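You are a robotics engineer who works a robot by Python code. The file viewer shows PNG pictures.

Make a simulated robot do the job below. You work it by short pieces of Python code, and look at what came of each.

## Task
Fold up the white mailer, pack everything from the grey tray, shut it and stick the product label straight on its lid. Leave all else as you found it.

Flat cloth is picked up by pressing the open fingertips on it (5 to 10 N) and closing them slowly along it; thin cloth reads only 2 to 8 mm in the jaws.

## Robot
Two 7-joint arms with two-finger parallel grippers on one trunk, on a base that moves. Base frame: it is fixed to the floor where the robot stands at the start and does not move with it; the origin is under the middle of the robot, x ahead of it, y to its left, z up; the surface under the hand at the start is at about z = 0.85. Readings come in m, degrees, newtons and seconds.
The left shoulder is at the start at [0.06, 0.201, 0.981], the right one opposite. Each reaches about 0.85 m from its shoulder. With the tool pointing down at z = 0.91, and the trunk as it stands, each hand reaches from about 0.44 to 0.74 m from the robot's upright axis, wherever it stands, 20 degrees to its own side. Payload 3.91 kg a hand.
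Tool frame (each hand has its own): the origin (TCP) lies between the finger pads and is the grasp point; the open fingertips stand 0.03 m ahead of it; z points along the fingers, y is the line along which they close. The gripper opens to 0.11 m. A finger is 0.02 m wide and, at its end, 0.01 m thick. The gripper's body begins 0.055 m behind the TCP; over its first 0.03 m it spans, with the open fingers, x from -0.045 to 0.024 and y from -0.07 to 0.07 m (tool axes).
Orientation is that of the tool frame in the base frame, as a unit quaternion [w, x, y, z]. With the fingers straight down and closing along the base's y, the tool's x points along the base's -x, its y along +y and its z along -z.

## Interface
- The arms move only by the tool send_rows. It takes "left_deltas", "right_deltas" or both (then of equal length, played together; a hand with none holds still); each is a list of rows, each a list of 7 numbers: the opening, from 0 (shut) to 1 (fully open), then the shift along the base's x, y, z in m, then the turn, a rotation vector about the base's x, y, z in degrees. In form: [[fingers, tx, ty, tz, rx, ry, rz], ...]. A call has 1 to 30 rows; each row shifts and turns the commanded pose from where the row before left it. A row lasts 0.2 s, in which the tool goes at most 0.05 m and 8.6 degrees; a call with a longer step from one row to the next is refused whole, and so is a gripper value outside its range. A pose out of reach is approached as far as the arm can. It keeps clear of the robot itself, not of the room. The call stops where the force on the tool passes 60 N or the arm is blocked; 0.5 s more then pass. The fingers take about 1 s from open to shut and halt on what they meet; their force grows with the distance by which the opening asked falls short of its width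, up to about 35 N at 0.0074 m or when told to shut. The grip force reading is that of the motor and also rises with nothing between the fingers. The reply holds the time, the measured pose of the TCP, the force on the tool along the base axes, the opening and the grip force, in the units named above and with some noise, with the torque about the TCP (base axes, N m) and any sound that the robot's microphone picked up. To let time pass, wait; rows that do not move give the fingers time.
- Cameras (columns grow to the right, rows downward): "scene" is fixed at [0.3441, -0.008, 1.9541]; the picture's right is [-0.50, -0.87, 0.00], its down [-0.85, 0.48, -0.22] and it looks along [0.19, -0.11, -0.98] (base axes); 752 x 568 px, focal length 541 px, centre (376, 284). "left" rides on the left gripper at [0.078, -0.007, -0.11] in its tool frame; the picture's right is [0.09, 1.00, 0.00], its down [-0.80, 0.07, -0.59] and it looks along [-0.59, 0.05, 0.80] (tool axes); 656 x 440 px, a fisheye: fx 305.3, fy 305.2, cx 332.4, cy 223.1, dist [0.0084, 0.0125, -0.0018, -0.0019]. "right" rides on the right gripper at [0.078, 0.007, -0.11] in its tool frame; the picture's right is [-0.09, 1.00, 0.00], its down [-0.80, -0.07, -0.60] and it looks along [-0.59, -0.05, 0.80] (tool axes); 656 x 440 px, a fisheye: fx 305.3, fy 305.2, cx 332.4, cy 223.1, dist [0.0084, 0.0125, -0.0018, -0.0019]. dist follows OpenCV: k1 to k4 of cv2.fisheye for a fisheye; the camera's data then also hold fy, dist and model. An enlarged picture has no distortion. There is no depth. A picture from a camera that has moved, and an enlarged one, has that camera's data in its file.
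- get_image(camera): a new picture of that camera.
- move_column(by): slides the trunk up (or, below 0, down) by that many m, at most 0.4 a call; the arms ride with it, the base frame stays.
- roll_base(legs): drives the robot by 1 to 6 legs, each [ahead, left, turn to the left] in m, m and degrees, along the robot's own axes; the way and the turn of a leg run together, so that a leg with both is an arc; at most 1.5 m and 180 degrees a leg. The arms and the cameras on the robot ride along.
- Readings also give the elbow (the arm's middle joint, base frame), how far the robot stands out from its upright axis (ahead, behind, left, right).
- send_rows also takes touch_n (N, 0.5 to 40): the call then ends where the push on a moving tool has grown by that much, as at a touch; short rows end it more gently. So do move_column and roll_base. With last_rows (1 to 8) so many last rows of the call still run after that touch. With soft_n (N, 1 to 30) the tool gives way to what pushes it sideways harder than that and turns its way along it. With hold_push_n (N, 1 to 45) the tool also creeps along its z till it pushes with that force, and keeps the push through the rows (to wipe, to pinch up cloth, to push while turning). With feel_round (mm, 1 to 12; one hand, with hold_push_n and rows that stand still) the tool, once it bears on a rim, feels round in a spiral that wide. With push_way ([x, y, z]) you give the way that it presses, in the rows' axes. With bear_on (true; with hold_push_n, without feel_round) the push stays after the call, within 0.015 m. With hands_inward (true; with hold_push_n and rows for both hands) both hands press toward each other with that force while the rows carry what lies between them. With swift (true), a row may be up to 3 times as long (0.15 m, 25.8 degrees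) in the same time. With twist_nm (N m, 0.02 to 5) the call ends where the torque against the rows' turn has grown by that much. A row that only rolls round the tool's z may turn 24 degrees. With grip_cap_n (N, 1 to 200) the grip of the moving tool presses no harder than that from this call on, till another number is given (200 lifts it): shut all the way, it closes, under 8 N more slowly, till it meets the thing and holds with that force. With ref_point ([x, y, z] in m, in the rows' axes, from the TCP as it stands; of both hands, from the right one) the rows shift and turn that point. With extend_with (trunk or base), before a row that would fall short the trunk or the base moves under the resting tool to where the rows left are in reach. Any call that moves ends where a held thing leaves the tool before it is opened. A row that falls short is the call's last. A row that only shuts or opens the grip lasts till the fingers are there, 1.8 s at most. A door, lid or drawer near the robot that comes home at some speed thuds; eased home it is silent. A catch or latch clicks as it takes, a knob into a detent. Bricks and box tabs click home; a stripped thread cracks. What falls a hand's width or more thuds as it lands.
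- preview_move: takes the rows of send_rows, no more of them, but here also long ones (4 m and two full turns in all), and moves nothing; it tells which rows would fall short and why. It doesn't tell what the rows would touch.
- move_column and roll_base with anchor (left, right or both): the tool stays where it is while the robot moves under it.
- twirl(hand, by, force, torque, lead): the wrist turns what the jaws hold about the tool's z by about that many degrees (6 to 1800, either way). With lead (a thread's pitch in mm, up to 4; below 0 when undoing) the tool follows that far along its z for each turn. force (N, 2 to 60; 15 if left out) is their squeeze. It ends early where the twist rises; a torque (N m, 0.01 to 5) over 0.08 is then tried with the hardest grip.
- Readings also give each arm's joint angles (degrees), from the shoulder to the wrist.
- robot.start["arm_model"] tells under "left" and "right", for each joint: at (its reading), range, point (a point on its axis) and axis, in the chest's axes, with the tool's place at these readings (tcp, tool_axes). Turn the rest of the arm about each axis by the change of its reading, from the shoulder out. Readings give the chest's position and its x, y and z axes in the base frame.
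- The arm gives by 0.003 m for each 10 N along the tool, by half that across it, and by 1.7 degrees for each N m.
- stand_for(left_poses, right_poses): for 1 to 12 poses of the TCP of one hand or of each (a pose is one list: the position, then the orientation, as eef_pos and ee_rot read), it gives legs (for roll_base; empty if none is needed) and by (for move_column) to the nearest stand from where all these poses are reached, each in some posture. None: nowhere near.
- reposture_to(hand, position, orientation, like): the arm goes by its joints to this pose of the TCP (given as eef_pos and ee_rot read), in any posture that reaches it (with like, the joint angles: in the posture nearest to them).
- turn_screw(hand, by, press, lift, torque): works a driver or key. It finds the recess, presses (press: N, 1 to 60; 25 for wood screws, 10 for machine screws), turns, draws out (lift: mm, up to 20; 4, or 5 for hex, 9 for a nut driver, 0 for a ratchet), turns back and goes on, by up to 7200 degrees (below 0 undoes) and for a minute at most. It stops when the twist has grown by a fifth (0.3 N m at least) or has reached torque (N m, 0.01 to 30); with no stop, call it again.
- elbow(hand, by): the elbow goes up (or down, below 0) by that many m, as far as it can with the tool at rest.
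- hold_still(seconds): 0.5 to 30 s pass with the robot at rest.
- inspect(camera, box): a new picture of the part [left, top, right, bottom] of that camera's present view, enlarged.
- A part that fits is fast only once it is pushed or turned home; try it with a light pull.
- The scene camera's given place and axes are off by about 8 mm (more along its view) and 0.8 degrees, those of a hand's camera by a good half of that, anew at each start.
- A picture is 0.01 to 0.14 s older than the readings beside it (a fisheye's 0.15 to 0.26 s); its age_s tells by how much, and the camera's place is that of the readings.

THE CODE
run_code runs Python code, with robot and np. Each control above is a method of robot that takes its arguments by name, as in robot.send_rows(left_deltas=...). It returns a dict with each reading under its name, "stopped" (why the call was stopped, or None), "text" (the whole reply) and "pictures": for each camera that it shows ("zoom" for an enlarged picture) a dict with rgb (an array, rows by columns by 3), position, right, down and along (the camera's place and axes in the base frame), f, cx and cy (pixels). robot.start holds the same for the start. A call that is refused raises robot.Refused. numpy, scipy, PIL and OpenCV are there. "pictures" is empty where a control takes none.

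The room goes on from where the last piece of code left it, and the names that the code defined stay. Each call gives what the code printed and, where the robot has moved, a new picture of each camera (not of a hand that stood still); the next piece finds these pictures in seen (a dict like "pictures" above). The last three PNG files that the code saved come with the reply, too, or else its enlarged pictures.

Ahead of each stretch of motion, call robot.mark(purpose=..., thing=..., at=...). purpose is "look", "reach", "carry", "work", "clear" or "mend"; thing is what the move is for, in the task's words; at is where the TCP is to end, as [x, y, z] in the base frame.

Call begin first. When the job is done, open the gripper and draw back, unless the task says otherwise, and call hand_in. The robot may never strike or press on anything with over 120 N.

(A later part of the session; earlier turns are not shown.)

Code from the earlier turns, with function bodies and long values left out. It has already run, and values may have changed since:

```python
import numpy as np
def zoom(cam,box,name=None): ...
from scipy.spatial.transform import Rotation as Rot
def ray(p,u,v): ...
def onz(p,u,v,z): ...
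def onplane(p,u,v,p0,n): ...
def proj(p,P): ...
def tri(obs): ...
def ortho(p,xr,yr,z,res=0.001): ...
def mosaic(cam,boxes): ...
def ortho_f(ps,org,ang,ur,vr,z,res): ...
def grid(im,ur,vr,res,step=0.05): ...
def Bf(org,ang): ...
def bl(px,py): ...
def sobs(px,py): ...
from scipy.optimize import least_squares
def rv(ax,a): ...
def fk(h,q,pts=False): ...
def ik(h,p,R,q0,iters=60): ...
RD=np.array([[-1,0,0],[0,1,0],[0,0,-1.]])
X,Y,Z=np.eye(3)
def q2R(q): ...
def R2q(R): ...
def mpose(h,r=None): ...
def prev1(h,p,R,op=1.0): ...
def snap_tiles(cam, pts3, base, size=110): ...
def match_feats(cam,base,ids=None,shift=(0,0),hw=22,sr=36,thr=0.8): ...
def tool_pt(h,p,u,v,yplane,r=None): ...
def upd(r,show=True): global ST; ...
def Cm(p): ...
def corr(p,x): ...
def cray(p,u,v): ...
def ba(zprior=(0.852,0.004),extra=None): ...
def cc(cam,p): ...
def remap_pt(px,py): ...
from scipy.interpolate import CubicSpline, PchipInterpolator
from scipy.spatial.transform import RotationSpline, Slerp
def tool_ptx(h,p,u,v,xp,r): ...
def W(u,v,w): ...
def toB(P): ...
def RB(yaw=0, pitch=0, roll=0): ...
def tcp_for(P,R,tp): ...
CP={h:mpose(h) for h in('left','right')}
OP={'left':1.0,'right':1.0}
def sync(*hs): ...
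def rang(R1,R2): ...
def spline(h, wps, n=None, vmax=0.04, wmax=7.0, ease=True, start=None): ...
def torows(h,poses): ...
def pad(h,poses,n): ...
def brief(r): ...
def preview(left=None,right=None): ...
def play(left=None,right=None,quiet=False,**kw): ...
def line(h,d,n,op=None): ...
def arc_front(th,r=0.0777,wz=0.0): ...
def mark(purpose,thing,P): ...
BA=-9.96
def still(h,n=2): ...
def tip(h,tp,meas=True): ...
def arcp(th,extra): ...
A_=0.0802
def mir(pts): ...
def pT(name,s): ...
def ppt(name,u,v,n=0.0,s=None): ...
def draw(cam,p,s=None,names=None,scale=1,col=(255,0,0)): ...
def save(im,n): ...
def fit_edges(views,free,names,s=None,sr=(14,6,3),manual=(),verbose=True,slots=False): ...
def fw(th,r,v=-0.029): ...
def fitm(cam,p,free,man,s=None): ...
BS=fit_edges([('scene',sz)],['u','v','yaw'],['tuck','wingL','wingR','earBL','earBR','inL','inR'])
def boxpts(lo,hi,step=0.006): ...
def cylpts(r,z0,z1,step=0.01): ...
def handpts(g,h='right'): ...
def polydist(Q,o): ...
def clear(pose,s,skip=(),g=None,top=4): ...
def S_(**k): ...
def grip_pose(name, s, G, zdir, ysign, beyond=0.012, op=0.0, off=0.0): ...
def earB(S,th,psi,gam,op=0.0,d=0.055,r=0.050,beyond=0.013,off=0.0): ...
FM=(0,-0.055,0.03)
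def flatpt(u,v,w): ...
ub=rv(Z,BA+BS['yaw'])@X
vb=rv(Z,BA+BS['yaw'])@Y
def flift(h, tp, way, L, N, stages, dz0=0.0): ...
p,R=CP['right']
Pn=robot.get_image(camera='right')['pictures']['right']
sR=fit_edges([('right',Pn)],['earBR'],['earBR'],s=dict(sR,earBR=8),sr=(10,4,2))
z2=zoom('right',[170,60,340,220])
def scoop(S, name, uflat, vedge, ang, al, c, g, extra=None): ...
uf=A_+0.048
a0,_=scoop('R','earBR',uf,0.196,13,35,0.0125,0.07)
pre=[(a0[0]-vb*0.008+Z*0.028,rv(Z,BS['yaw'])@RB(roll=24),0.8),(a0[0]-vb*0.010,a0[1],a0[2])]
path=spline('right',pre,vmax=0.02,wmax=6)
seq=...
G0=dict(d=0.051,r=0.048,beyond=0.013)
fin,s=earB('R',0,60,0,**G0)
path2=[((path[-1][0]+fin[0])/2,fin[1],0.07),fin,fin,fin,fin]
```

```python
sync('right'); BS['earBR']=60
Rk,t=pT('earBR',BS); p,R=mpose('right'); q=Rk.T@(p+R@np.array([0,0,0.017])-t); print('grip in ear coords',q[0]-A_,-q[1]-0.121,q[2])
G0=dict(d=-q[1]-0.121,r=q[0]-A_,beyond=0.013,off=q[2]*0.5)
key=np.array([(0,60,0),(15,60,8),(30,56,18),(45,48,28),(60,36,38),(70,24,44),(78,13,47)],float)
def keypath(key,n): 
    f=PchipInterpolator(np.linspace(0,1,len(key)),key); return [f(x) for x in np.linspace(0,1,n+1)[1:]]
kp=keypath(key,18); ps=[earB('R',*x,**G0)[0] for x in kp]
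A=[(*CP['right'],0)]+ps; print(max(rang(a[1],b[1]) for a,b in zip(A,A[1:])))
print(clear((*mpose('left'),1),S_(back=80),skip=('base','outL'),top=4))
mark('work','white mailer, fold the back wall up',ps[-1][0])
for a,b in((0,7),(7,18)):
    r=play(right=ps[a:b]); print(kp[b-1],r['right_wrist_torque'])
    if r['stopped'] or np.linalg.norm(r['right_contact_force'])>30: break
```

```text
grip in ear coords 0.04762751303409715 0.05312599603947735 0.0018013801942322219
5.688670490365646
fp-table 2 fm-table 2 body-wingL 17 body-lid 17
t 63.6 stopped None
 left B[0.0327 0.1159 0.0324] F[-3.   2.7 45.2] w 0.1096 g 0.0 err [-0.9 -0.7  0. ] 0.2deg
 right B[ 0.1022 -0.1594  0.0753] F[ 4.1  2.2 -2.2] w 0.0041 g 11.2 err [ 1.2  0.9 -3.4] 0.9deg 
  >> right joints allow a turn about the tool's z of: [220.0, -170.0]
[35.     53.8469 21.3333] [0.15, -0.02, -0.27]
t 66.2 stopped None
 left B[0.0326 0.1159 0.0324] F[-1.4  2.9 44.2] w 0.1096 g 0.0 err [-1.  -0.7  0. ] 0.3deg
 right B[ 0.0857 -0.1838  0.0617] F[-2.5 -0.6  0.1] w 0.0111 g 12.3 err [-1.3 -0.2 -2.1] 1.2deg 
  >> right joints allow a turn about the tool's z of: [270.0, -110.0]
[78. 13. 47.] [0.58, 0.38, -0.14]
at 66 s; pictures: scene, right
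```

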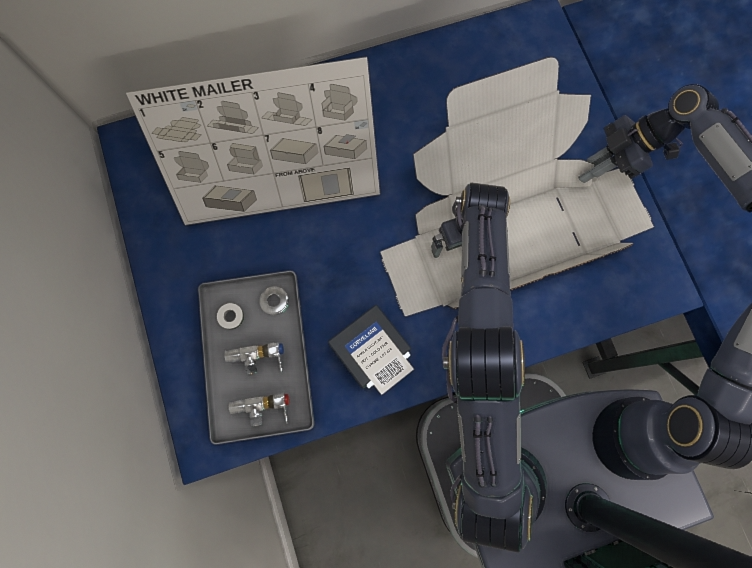

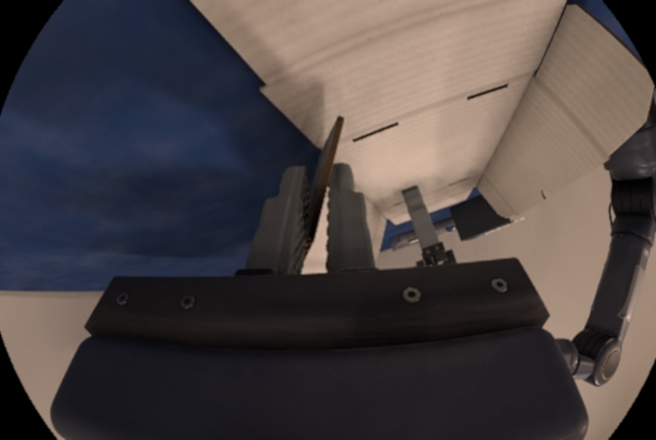

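```python
sz=zoom('scene',[380,45,680,335]); Pn=seen['right']
BS=fit_edges([('scene',sz)],['u','v','yaw'],['inL','inR'],sr=(6,3))
s=fit_edges([('scene',sz)],['back','lid'],['tuck','wingL','wingR','earBL'],s=S_(back=55,earBR=30),sr=(40,20,8,3))
save(draw('scene',sz,s=s,scale=1.6),'a.png')
lf=robot.get_image(camera='left')['pictures']['left']
save(draw('right',Pn,s=s,scale=2),'b.png'); save(draw('left',lf,s=s,scale=2),'c.png')
```

```text
fit n 102 med 0.26 {'u': 0.0048, 'v': -0.002, 'yaw': 0.8044}
fit n 179 med 0.52 {'back': 60.2668, 'lid': -1.0477}
at 66 s; pictures: a.png, b.png, c.png
```

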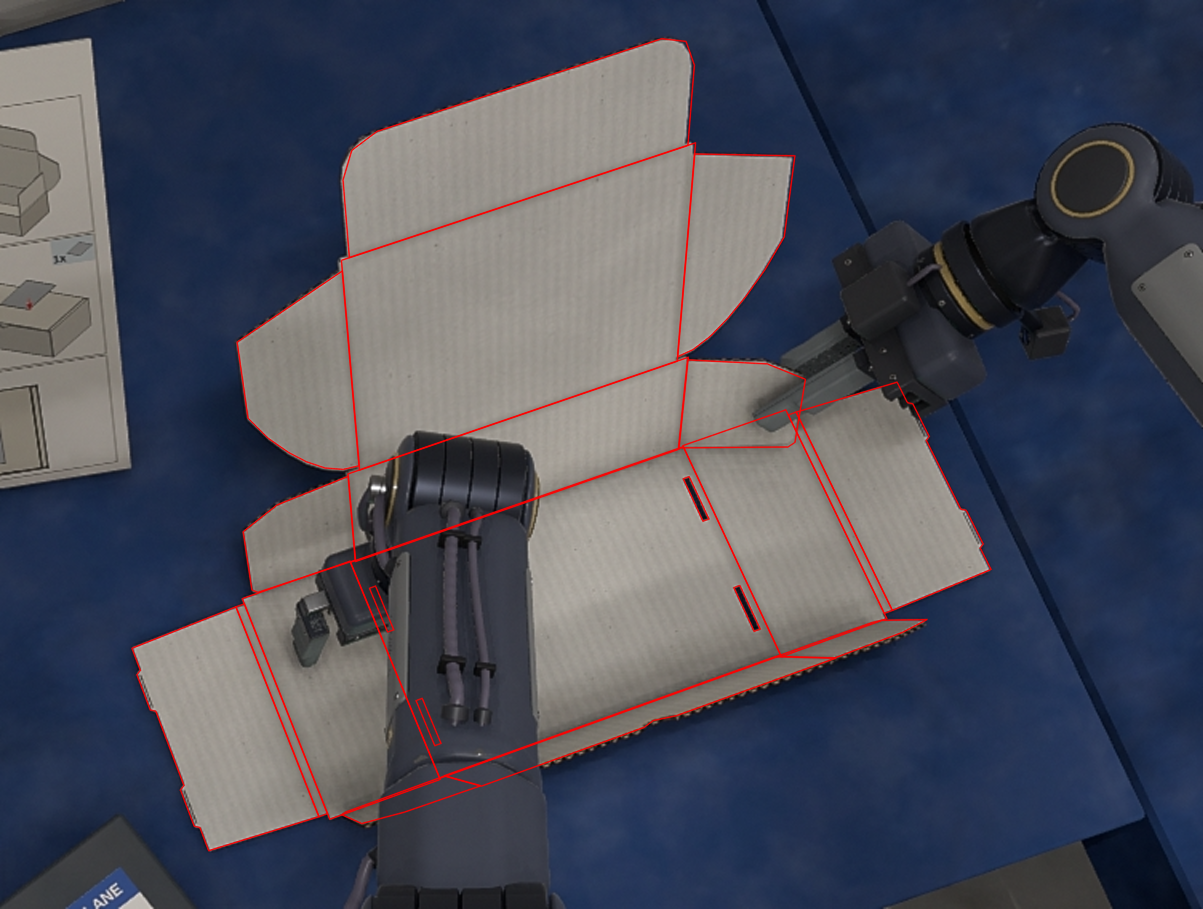

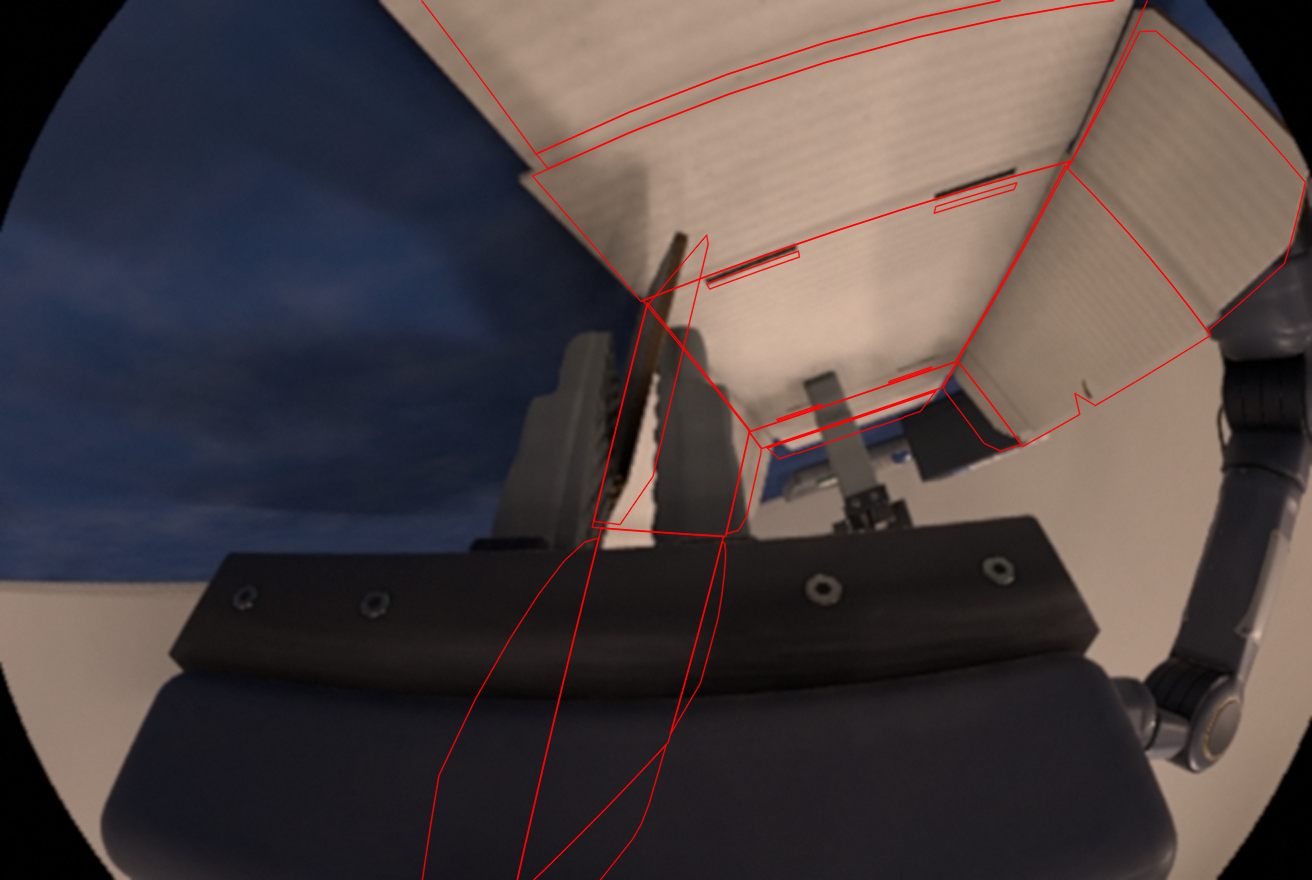

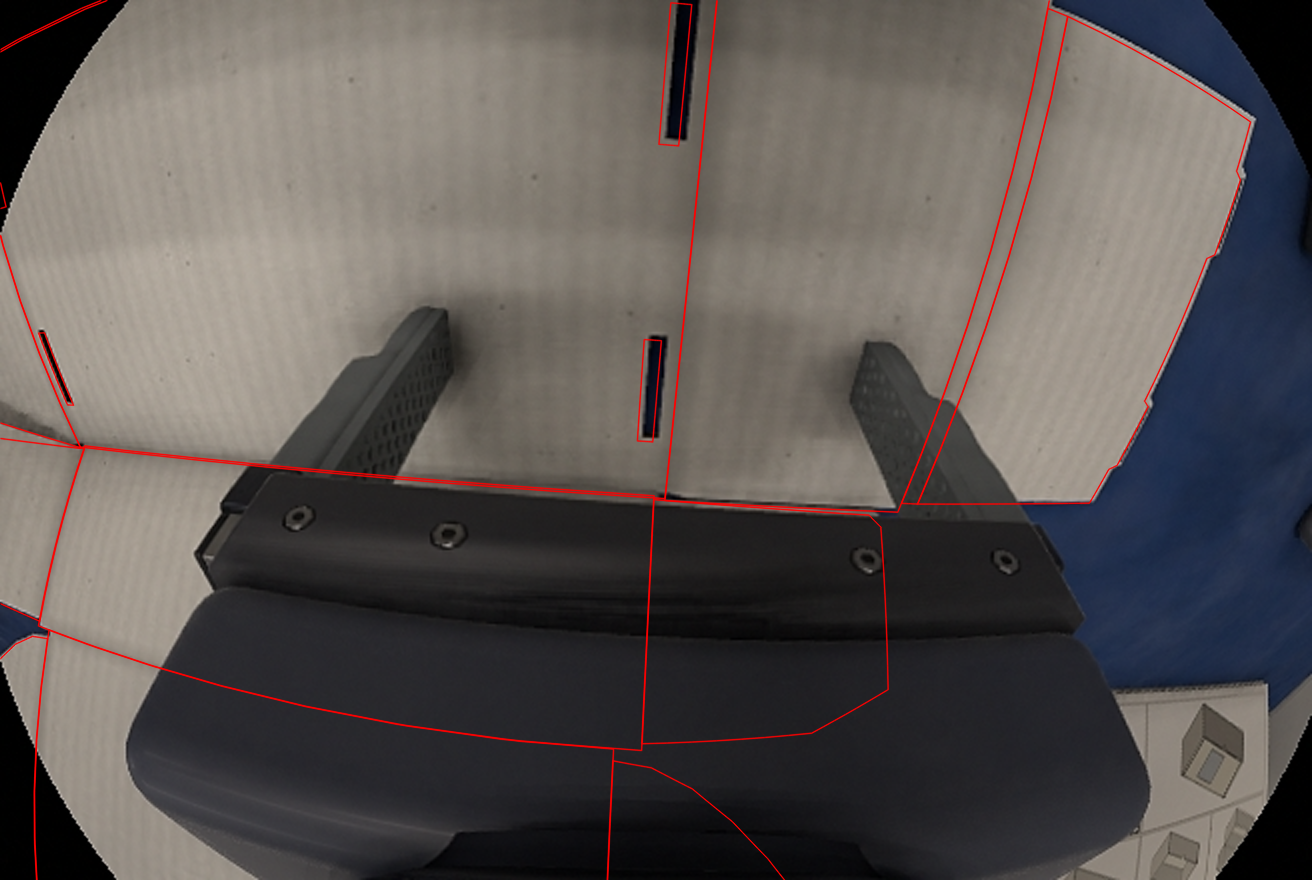

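```python
mark('work','white mailer, fold the back wall up',CP['right'][0])
r=play(right=still('right',5),grip_cap_n=200); print(r['right_wrist_torque'])
sz=zoom('scene',[380,45,680,335])
BS.update(u=0.0053,v=-0.0014,yaw=1.1)
s=fit_edges([('scene',sz)],['back','lid'],['tuck','wingL','wingR','earBL'],s=S_(back=70,earBR=18),sr=(40,20,8,3))
save(draw('scene',sz,s=s,scale=1.6),'a.png')
```

```text
t 67.2 stopped None
 left B[0.0328 0.116  0.0328] F[-2.2  5.2 45.3] w 0.1096 g 0.1 err [-0.8 -0.5  0.4] 0.4deg
 right B[ 0.0852 -0.1877  0.0592] F[-3.  -7.6 -2.6] w 0.0024 g 35.1 err [-1.8 -4.1 -4.6] 1.2deg 
  >> right joints allow a turn about the tool's z of: [270.0, -110.0]
[0.53, 0.37, -0.1]
fit n 172 med 0.56 {'back': 76.8489, 'lid': -0.2125}
at 67 s; pictures: scene, right, a.png
```

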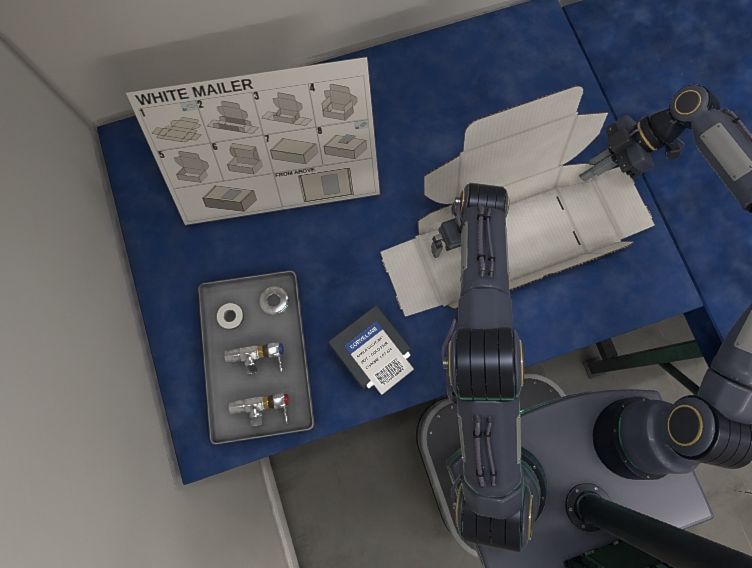

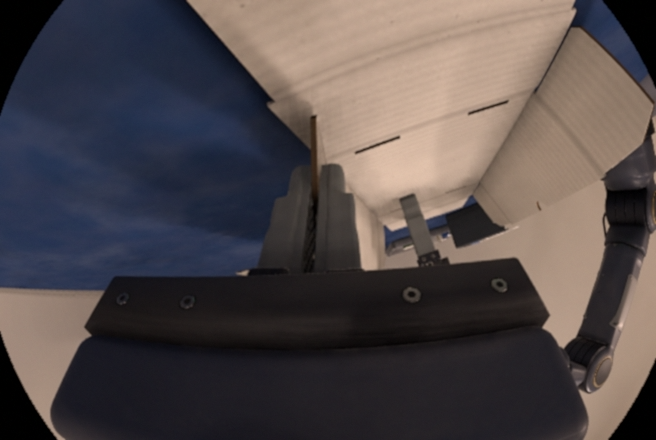

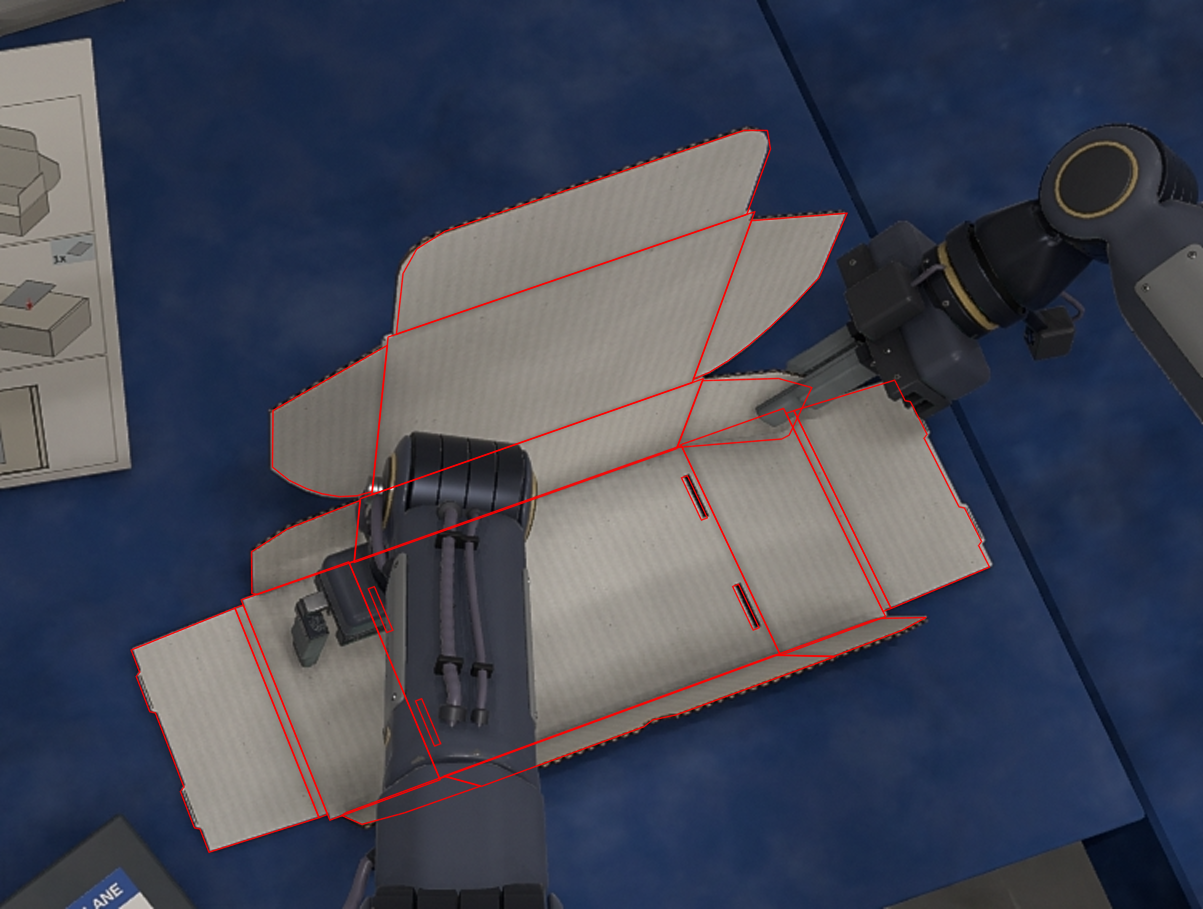

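```python
def angles_from_tool(h,name,s0,par):
    # angles of a clamped panel and its parent from the tool's closing axis
    p,R=mpose(h)
    def f(x):
        Rk,_=pT(name,dict(s0,**{par:x[0],name:x[1]})); return np.cross(Rk[:,2],R[:,1])
    return least_squares(f,[s0[par],s0[name]]).x
def rigid(name,s0,s1,pose):
    R0,t0=pT(name,s0); R1,t1=pT(name,s1); D=R1@R0.T
    return (D@(pose[0]-t0)+t1,D@pose[1],pose[2])
print(angles_from_tool('right','earBR',S_(back=77,earBR=14),'back'))
BS.update(back=77.0,earBR=13.5)
Rk,t=pT('earBR',BS); p,R=mpose('right'); q=Rk.T@(p+R@np.array([0,0,0.03])-t); zz=Rk.T@R[:,2]
print('tip in ear coords r,d,n',q[0]-A_,-q[1]-0.121,q[2],'gamma',np.degrees(np.arctan2(-zz[0],zz[1])))
Lg,_=earB('L',68,0,47,op=0.35,d=0.053,r=0.048)
Lwait=(Lg[0]-Lg[1][:,2]*0.07,Lg[1],0.35)
sync('left')
Lw=[(W(0.025,0.135,0.055),RB(),0.95),(W(0.025,0.215,0.10),rv(Z,BA)@rv(X,-18)@rv(Z,-35)@RD,0.6),(W(0.07,0.245,0.112),Slerp([0,1],Rot.from_matrix([RB(),Lwait[1]]))(0.85).as_matrix(),0.4),Lwait]
Lp=spline('left',Lw)
for x in Lp: print(toB(x[0]),clear(x,BS,top=3))
for th in(90,110,125,142): print(th,clear(Lwait,S_(back=th),top=2))
preview(left=Lp)
```

```text
[76.9951 13.2807]
tip in ear coords r,d,n 0.03339123321943124 0.048084969182270176 0.000688180681175743 gamma 46.25559035153573
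[0.0281 0.1257 0.0449] fp-outL 11 fm-base 12 fp-table 15
[0.025  0.1412 0.0596] fp-outL 25 fp-stripL 25 fp-inL 26
[0.025  0.1577 0.0708] fp-inL 34 fp-stripL 34 fp-outL 34
[0.025  0.1727 0.0798] body-wingL 38 fp-inL 40 fp-stripL 42
[0.025  0.1862 0.087 ] body-wingL 41 fp-inL 46 fp-earBL 47
[0.025  0.198  0.0926] body-wingL 46 fp-earBL 48 fp-inL 50
[0.025  0.2079 0.097 ] fp-earBL 50 body-wingL 51 fp-inL 53
[0.025  0.2158 0.1003] fp-earBL 51 fp-inL 56 body-wingL 56
[0.0269 0.2229 0.1033] fp-earBL 50 fp-inL 58 body-wingL 61
[0.0314 0.2296 0.1061] fp-earBL 48 fp-inL 60 fp-table 64
[0.0384 0.2357 0.1084] fp-earBL 45 fp-inL 63 body-wingL 66
[0.0473 0.2405 0.1103] fp-earBL 41 fp-inL 65 body-wingL 67
[0.0579 0.2438 0.1115] fp-earBL 38 body-wingL 67 fp-inL 67
[0.0697 0.245  0.112 ] fp-earBL 36 fm-earBL 63 body-wingL 66
[0.089  0.2423 0.1102] fp-earBL 34 fm-earBL 51 fp-wingL 59
[0.1112 0.2372 0.1071] fp-earBL 38 fm-earBL 38 fm-wingL 48
[0.1228 0.2342 0.1053] fm-earBL 34 fp-earBL 43 fm-wingL 43
90 fm-earBL 35 fm-wingL 43
110 fm-earBL 45 fm-wingL 64
125 fm-earBL 58 fp-table 68
142 fp-table 68 body-card 70
preview 17 every row is in reach
at 67 s; pictures: scene
```

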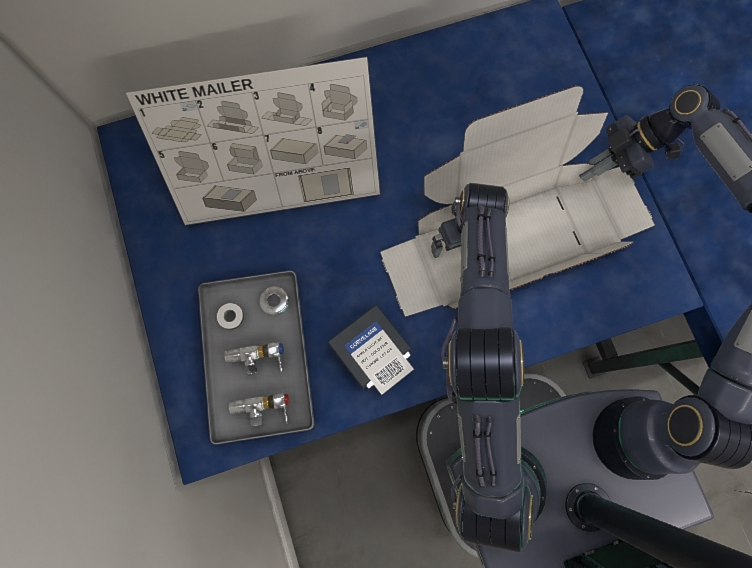

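```python
up=[(CP['left'][0]+Z*0.008,CP['left'][1],1),(CP['left'][0]+Z*0.02,CP['left'][1],1)]
Lw=[(W(0.027,0.14,0.068),RB(),0.9)]+Lw[1:]
Lp=up+spline('left',Lw,start=up[-1],wmax=7.8)
mark('clear','white mailer',Lwait[0])
r=play(left=Lp,right=line('right',(-0.0005,-0.002,-0.003),2)); print(r['right_wrist_torque'])
```

```text
t 71.8 stopped None
 left B[0.1214 0.2357 0.0844] F[-0.5  0.8 -0.7] w 0.0384 g 0.1 err [ -1.5   1.5 -20.9] 1.1deg
 right B[ 0.0857 -0.1864  0.0583] F[0.9 0.4 0.9] w 0.0018 g 34.5 err [-0.8 -0.8 -2.5] 0.9deg 
  >> left joints allow a turn about the tool's z of: [100.0, -250.0] | right joints allow a turn about the tool's z of: [270.0, -110.0]
[0.39, 0.13, -0.11]
at 72 s; pictures: scene, left
```

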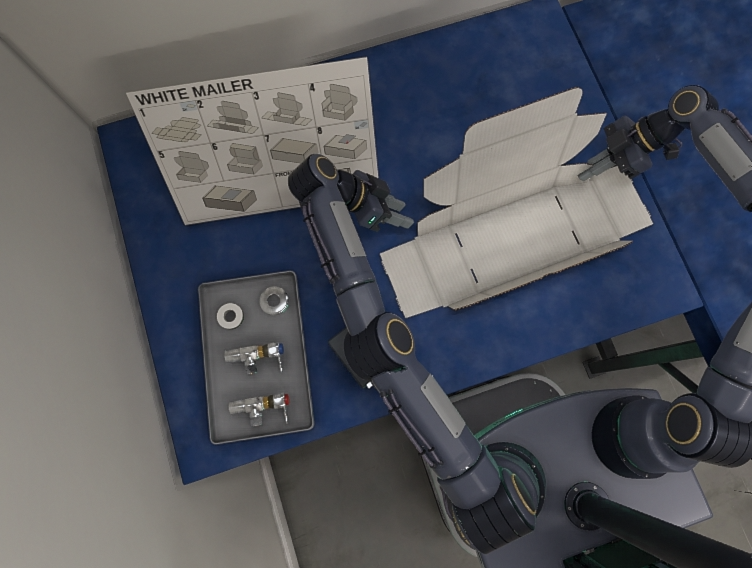

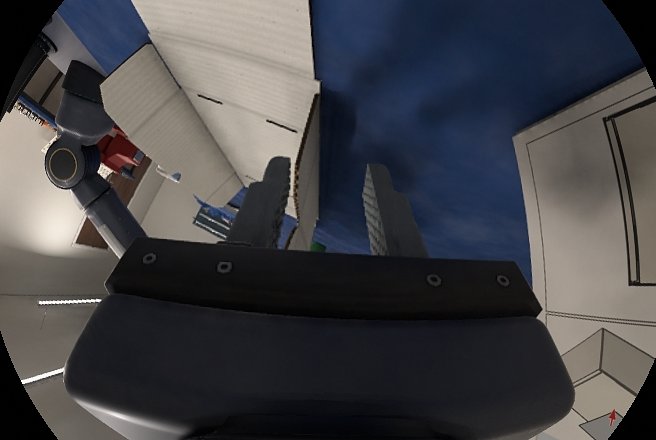

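```python
sync()
sz=zoom('scene',[380,45,680,335])
BS=fit_edges([('scene',sz)],['u','v','yaw','back','front'],['inL','inR','tuck','wingL','wingR','earBL','front','earFL','earFR'],sr=(8,4,2))
for th in(80,90,110,125,142): print(th,clear((*mpose('left'),OP['left']),S_(back=th),top=2))
a=angles_from_tool('right','earBR',BS,'back'); print(a); BS['earBR']=a[1]
cur=(*CP['right'],0.0); s0=dict(BS)
kp=keypath(np.array([(BS['back'],BS['earBR']),(84,2),(96,-3),(110,-4),(124,-4),(138,-4)]),12)
ps=[rigid('earBR',s0,S_(back=a,earBR=b),cur) for a,b in kp]
for x,(a,b) in list(zip(ps,kp))[1::2]: print(round(a),round(b),clear(x,S_(back=a,earBR=b),skip=('earBR',),g=0.003,top=3))
if preview(right=ps):
    mark('work','white mailer, overbend the back wall',ps[-1][0])
    r=play(right=ps); print(r['right_wrist_torque'])
    sz=zoom('scene',[380,130,680,420])
    s=fit_edges([('scene',sz)],['u','v','yaw'],['inL','inR'],sr=(12,6,3))
    s=fit_edges([('scene',sz)],['back'],['tuck','wingL','wingR'],s=dict(s,back=136,earBR=-4),sr=(30,15,6,3))
    save(draw('scene',sz,s=s,scale=1.6),'a.png')
```

```text
fit n 373 med 0.49 {'u': 0.0061, 'v': -0.0005, 'yaw': 1.9118, 'back': 77.7093, 'front': 71.3754}
80 fm-earBL 18 fp-earBL 43
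90 fm-earBL 21 fp-table 47
110 fm-earBL 35 fp-table 47
125 fp-table 47 fm-earBL 47
142 fp-table 47 fm-earBL 59
[77.5352 14.2113]
83 3 body-wingR 20 fm-outR 24 fp-outR 24
92 -2 body-wingR 20 fp-outR 23 fm-outR 24
103 -4 body-wingR 20 fp-outR 21 fm-outR 24
115 -4 fp-outR 18 body-wingR 20 fp-table 21
126 -4 fp-outR 14 fp-table 17 body-wingR 20
138 -4 fp-outR 9 fp-table 13 body-inR 13
preview 12 every row is in reach
t 74.7 stopped None
 left B[0.1209 0.2361 0.0848] F[ 1.1 -0.   0.2] w 0.0384 g 0.0 err [-0.5  0.3  0.4] 0.0deg
 right B[ 0.0552 -0.1893  0.0418] F[-1.1  0.3  2.9] w 0.0018 g 34.9 err [0.2 0.6 1.6] 0.5deg 
  >> right joints allow a turn about the tool's z of: [360.0, -70.0]
[0.11, 0.26, -0.05]
fit n 95 med 0.23 {'u': 0.0071, 'v': 0.0003, 'yaw': 0.7736}
fit n 79 med 0.28 {'back': 137.5685}
at 75 s; pictures: scene, right, a.png
```

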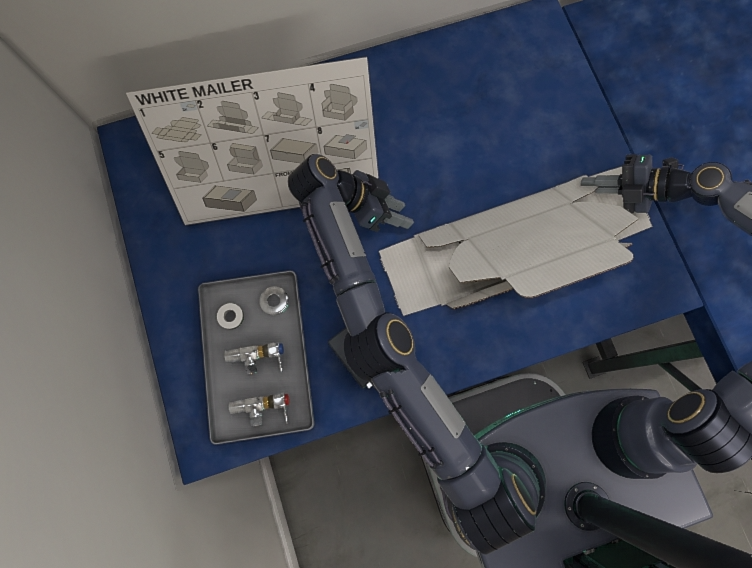

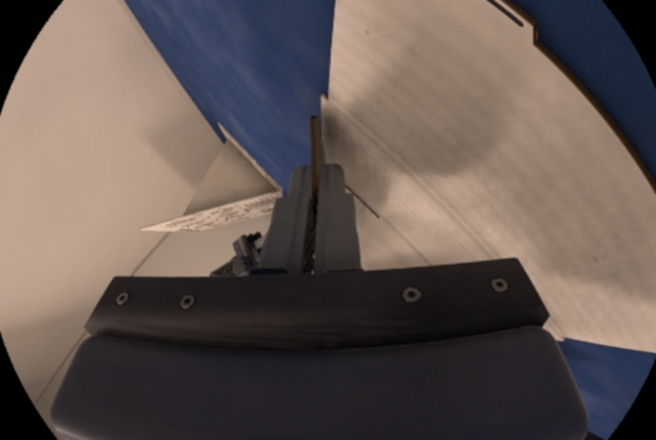

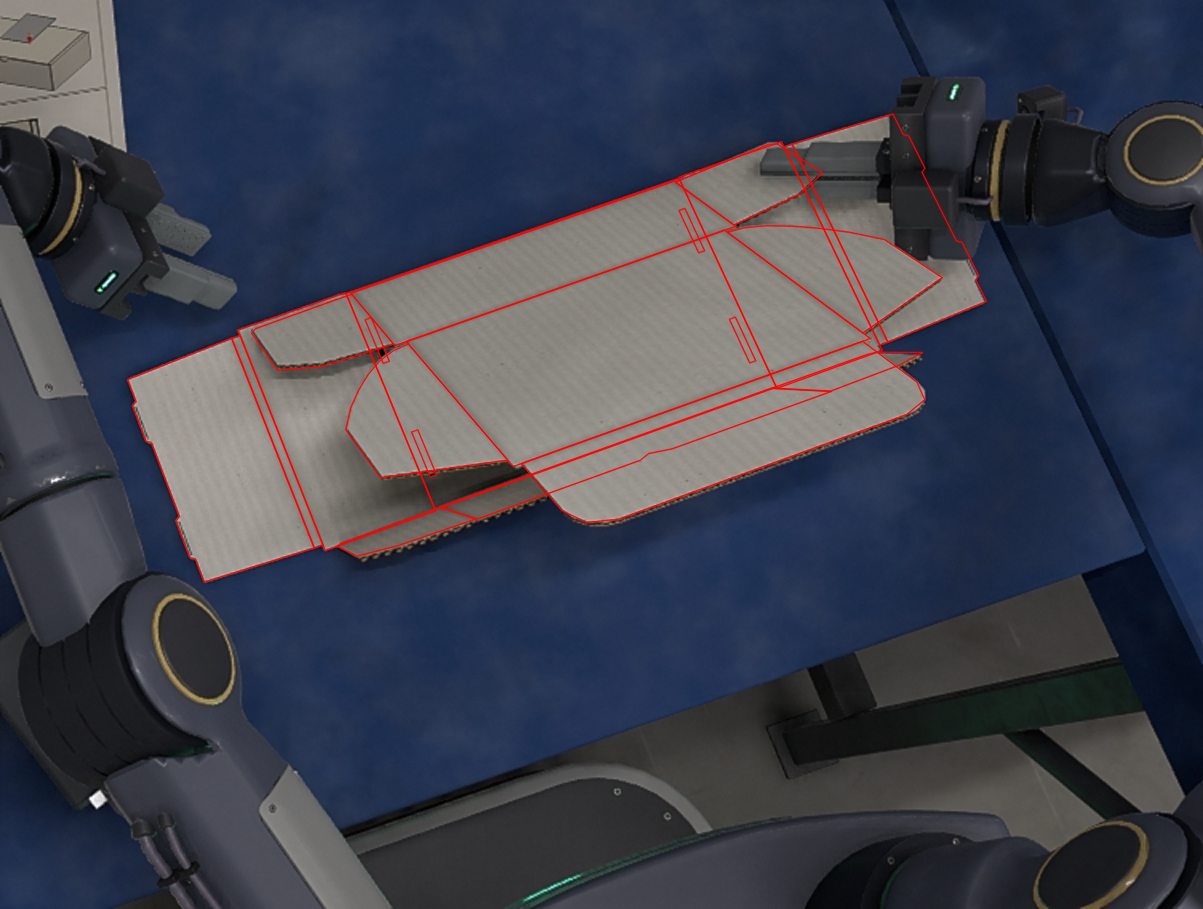

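```python
BS.update(u=s['u'],v=s['v'],yaw=s['yaw'],back=137.6,earBR=-4.0)
cur=(*CP['right'],0.0); s0=dict(BS)
ps=[rigid('earBR',s0,S_(back=a,earBR=b),cur) for a,b in[(141,-5),(144,-6),(146,-6),(146,-6),(146,-6)]]
print(clear(rigid('earBR',s0,S_(back=146,earBR=-6),(*mpose('right'),0)),S_(back=146,earBR=-6),skip=('earBR',),g=0.003))
mark('work','white mailer, overbend the back wall',ps[-1][0])
r=play(right=ps); print(r['right_wrist_torque'])
sz=zoom('scene',[380,130,680,420])
s=fit_edges([('scene',sz)],['u','v','yaw'],['inL','inR'],sr=(12,6,3))
s=fit_edges([('scene',sz)],['back'],['tuck','wingL','wingR'],s=dict(s,back=145,earBR=-6),sr=(30,15,6,3))
```

```text
body-inR 6 fp-outR 9 body-table 10 fp-table 12
t 75.8 stopped None
 left B[0.1209 0.2358 0.0846] F[-0.4 -0.6 -0.1] w 0.0384 g 0.0 err [-0.4  0.   0.2] 0.0deg
 right B[ 0.0511 -0.191   0.0401] F[ 3.7 -3.4  9.1] w 0.0036 g 34.7 err [ 0.  -1.3  3.4] 1.2deg 
  >> right joints allow a turn about the tool's z of: [360.0, -60.0]
[0.43, 0.92, 0.15]
fit n 96 med 0.36 {'u': 0.0091, 'v': -0.0012, 'yaw': -0.0057}
fit n 83 med 0.62 {'back': 141.5388}
at 76 s; pictures: scene, right, 220_zoom.png
```

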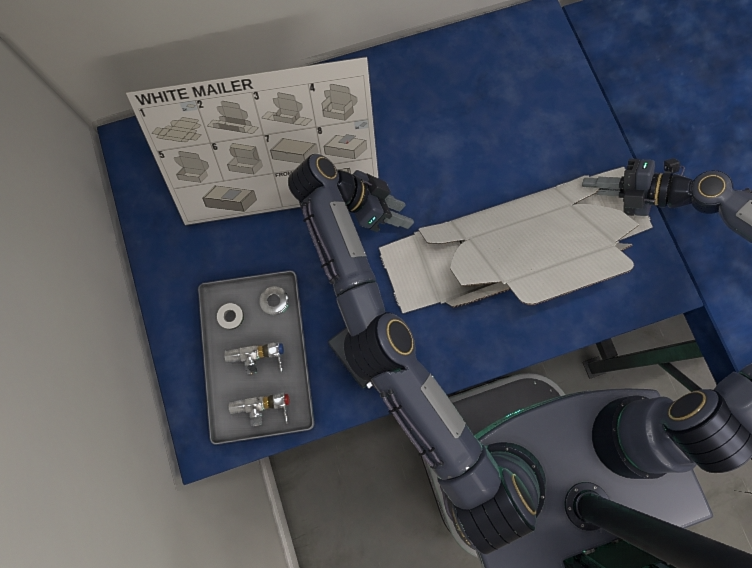

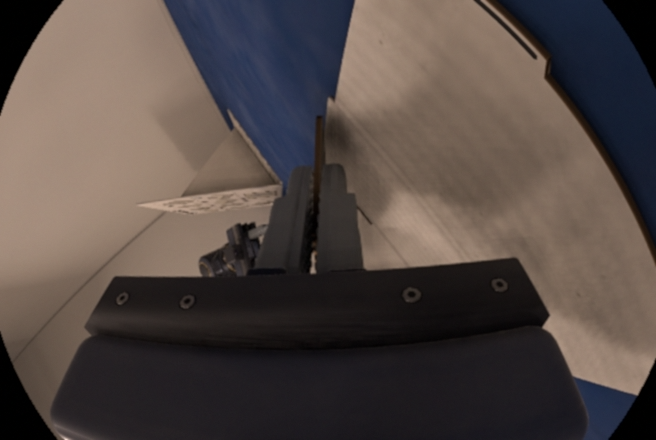

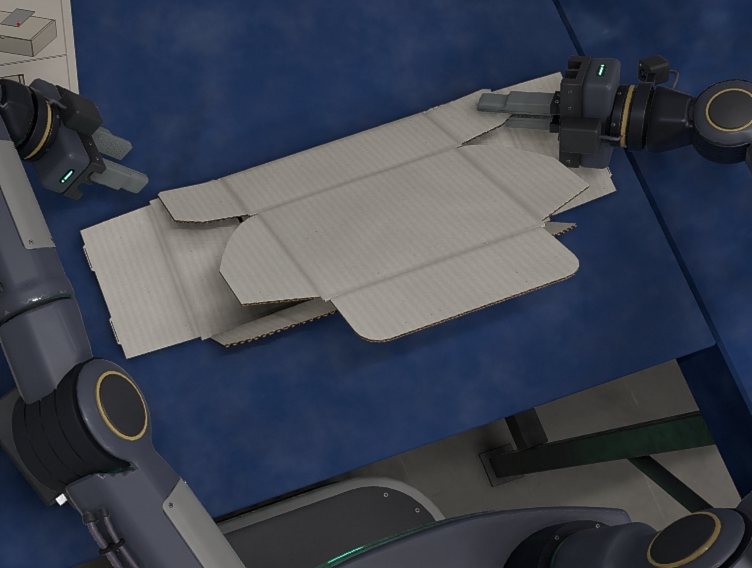

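```python
kp=keypath(np.array([(144,-6),(130,-4),(112,-3),(94,-2),(80,0),(74,1)]),13)
ps=[rigid('earBR',s0,S_(back=a,earBR=b),cur) for a,b in kp]
mark('work','white mailer, back wall upright',ps[-1][0])
r=play(right=ps); print(r['right_wrist_torque'])
sz=zoom('scene',[380,45,680,335])
BS.update(back=74,earBR=1)
BS=fit_edges([('scene',sz)],['u','v','yaw','back','front'],['inL','inR','tuck','wingL','wingR','earBL','front','earFL','earFR'],sr=(16,8,4,2))
save(draw('scene',sz,scale=1.6),'a.png')
lf=robot.get_image(camera='left')['pictures']['left']; save(draw('left',lf,scale=2),'b.png')
print(angles_from_tool('right','earBR',BS,'back'))
```

```text
t 79.0 stopped None
 left B[0.1212 0.2362 0.0849] F[0.7 0.6 0.4] w 0.0384 g 0.0 err [-0.2  0.5  0.5] 0.0deg
 right B[ 0.1022 -0.1886  0.0536] F[-0.7  0.1 -0.5] w 0.0022 g 34.7 err [-0.7  0.8  1.7] 1.1deg 
  >> right joints allow a turn about the tool's z of: [270.0, -90.0]
[-0.16, 0.08, 0.02]
fit n 384 med 0.26 {'u': 0.0065, 'v': -0.0023, 'yaw': 1.7622, 'back': 75.6234, 'front': 69.0528}
[74.8334  1.194 ]
at 79 s; pictures: scene, right, a.png, b.png
```

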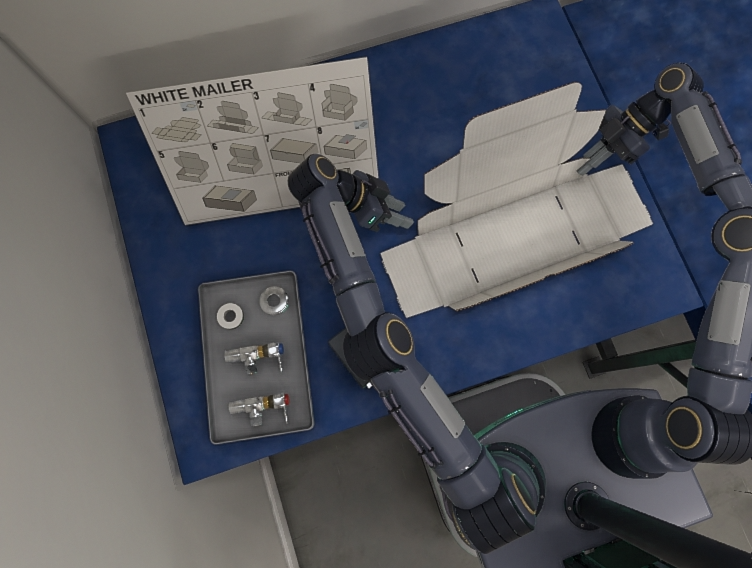

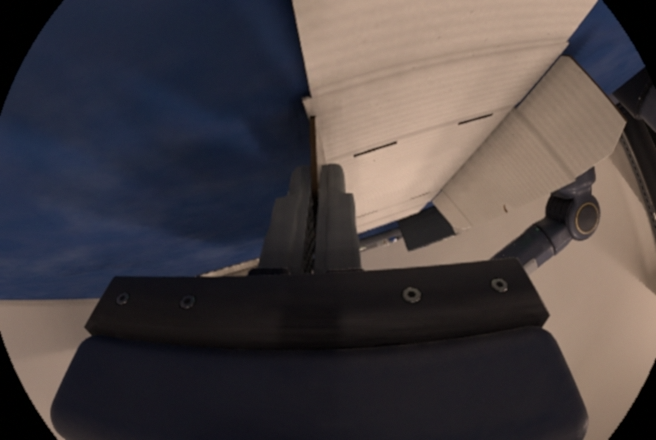

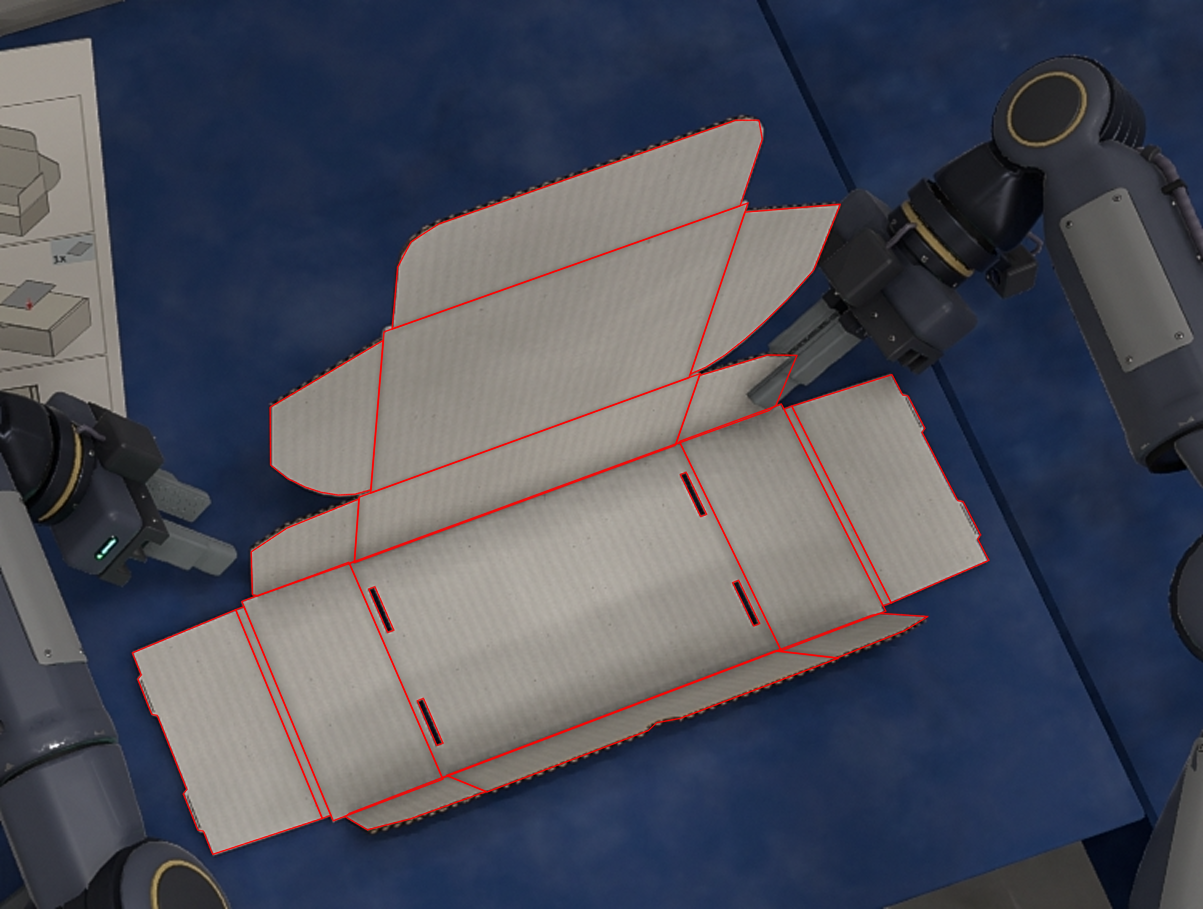

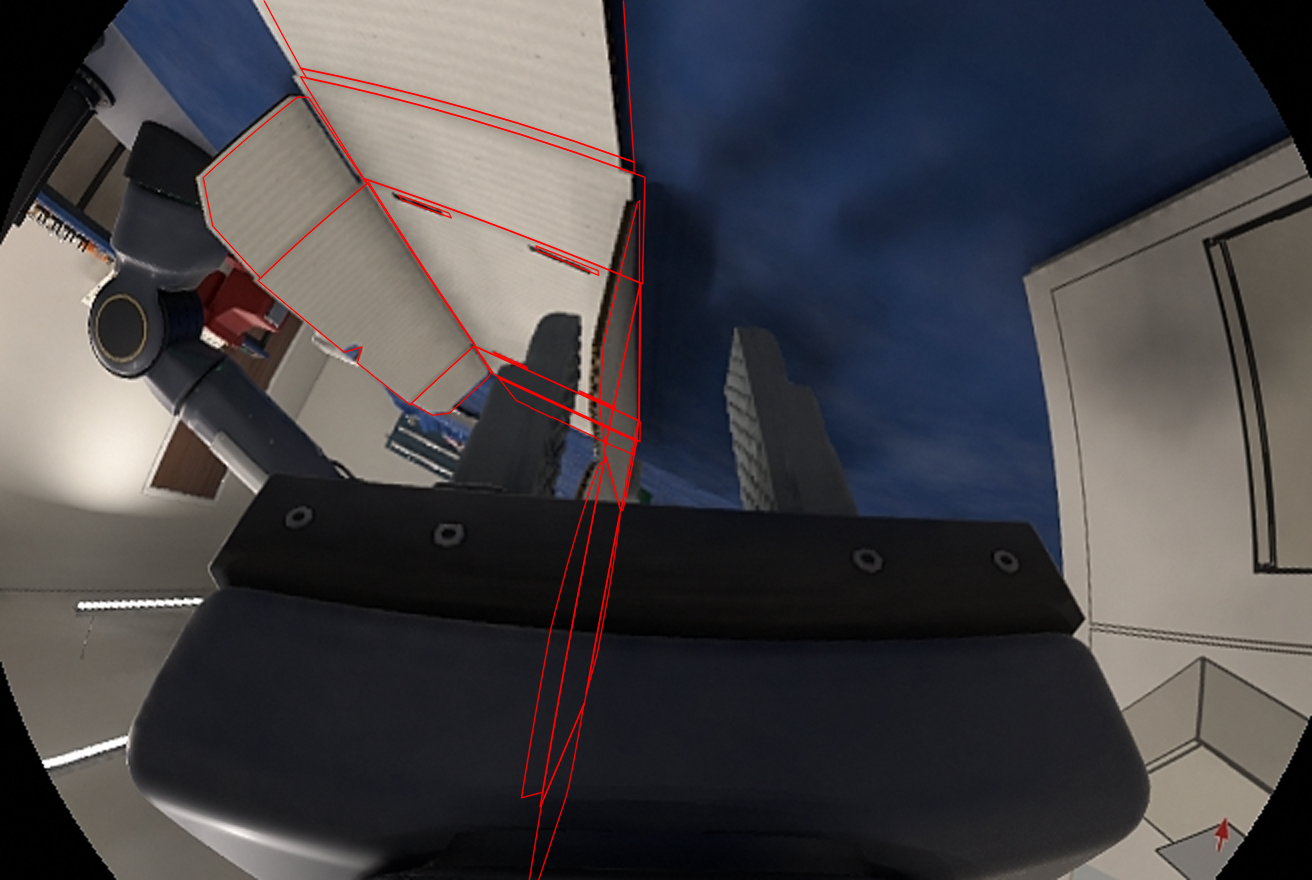

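```python
from scipy.spatial import cKDTree
def hh(pl,pr):
    A=np.vstack(list(handpts(pl[2]*0.11).values()))@pl[1].T+pl[0]; B=np.vstack(list(handpts(pr[2]*0.11).values()))@pr[1].T+pr[0]
    return round(1000*cKDTree(A).query(B)[0].min())
sync('left')
Lg,_=earB('L',BS['back'],0,46,op=0.3,d=0.055,r=0.046)
Lg=(Lg[0]-ub*0.002,Lg[1],0.3)
Lp=spline('left',[(Lg[0]-Lg[1][:,2]*0.03,Lg[1],0.33),Lg],vmax=0.02)
for x in Lp: print(toB(x[0]),clear(x,BS,top=3))
curR=(*CP['right'],0.0); s0=dict(BS); Lc=(Lg[0],Lg[1],0.0)
def both(pl,pr):
    s=S_(earBL=pl,earBR=pr); return rigid('earBL',s0,s,Lc),rigid('earBR',s0,s,curR),s
for pl,pr in[(0,1),(30,45),(55,90),(70,120),(75,142),(100,110),(142,75)]:
    a,b,s=both(pl,pr); print(pl,pr,'hh',hh(a,b),'L',clear(a,s,skip=('earBL',),g=0.003,top=2),'R',clear(b,s,skip=('earBR',),g=0.003,top=2))
seq=[(0,1),(15,25),(30,50),(42,75),(54,100),(64,122),(70,142),(85,120),(100,100),(120,82),(142,72),(110,75),(80,78)]
T=[both(*x) for x in seq]
preview([Lg]+[t[0] for t in T],[curR]+[t[1] for t in T])
```

```text
[0.1144 0.2302 0.0846] fm-earBL 16 fp-earBL 31 fp-table 48
[0.1033 0.2186 0.0822] fm-earBL 16 fp-earBL 19 body-wingL 39
[0.0964 0.2045 0.0765] fp-earBL 13 fm-earBL 19 body-wingL 26
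[0.0937 0.1936 0.0653] fp-earBL 12 body-wingL 17 fm-earBL 19
[0.0933 0.1883 0.0582] fp-earBL 13 body-wingL 16 fm-earBL 17
0 1 hh 321 L body-wingL 16 fp-outL 28 R fm-outR 21 body-wingR 21
30 45 hh 292 L body-wingL 24 fp-outL 32 R fm-outR 28 fp-outR 31
55 90 hh 189 L fp-outL 36 fp-back 37 R cam-front 26 cam-earFR 28
70 120 hh 80 L cam-earFL 36 fp-back 37 R cam-front 20 fp-back 28
75 142 hh 9 L cam-earFL 36 fp-back 37 R body-lid 10 fp-back 14
100 110 hh 11 L cam-front 30 fm-back 35 R cam-front 21 fp-base 33
142 75 hh 9 L body-lid 6 fm-back 13 R cam-earFR 28 fm-outR 33
preview 14 every row is in reach
at 79 s; pictures: scene
```

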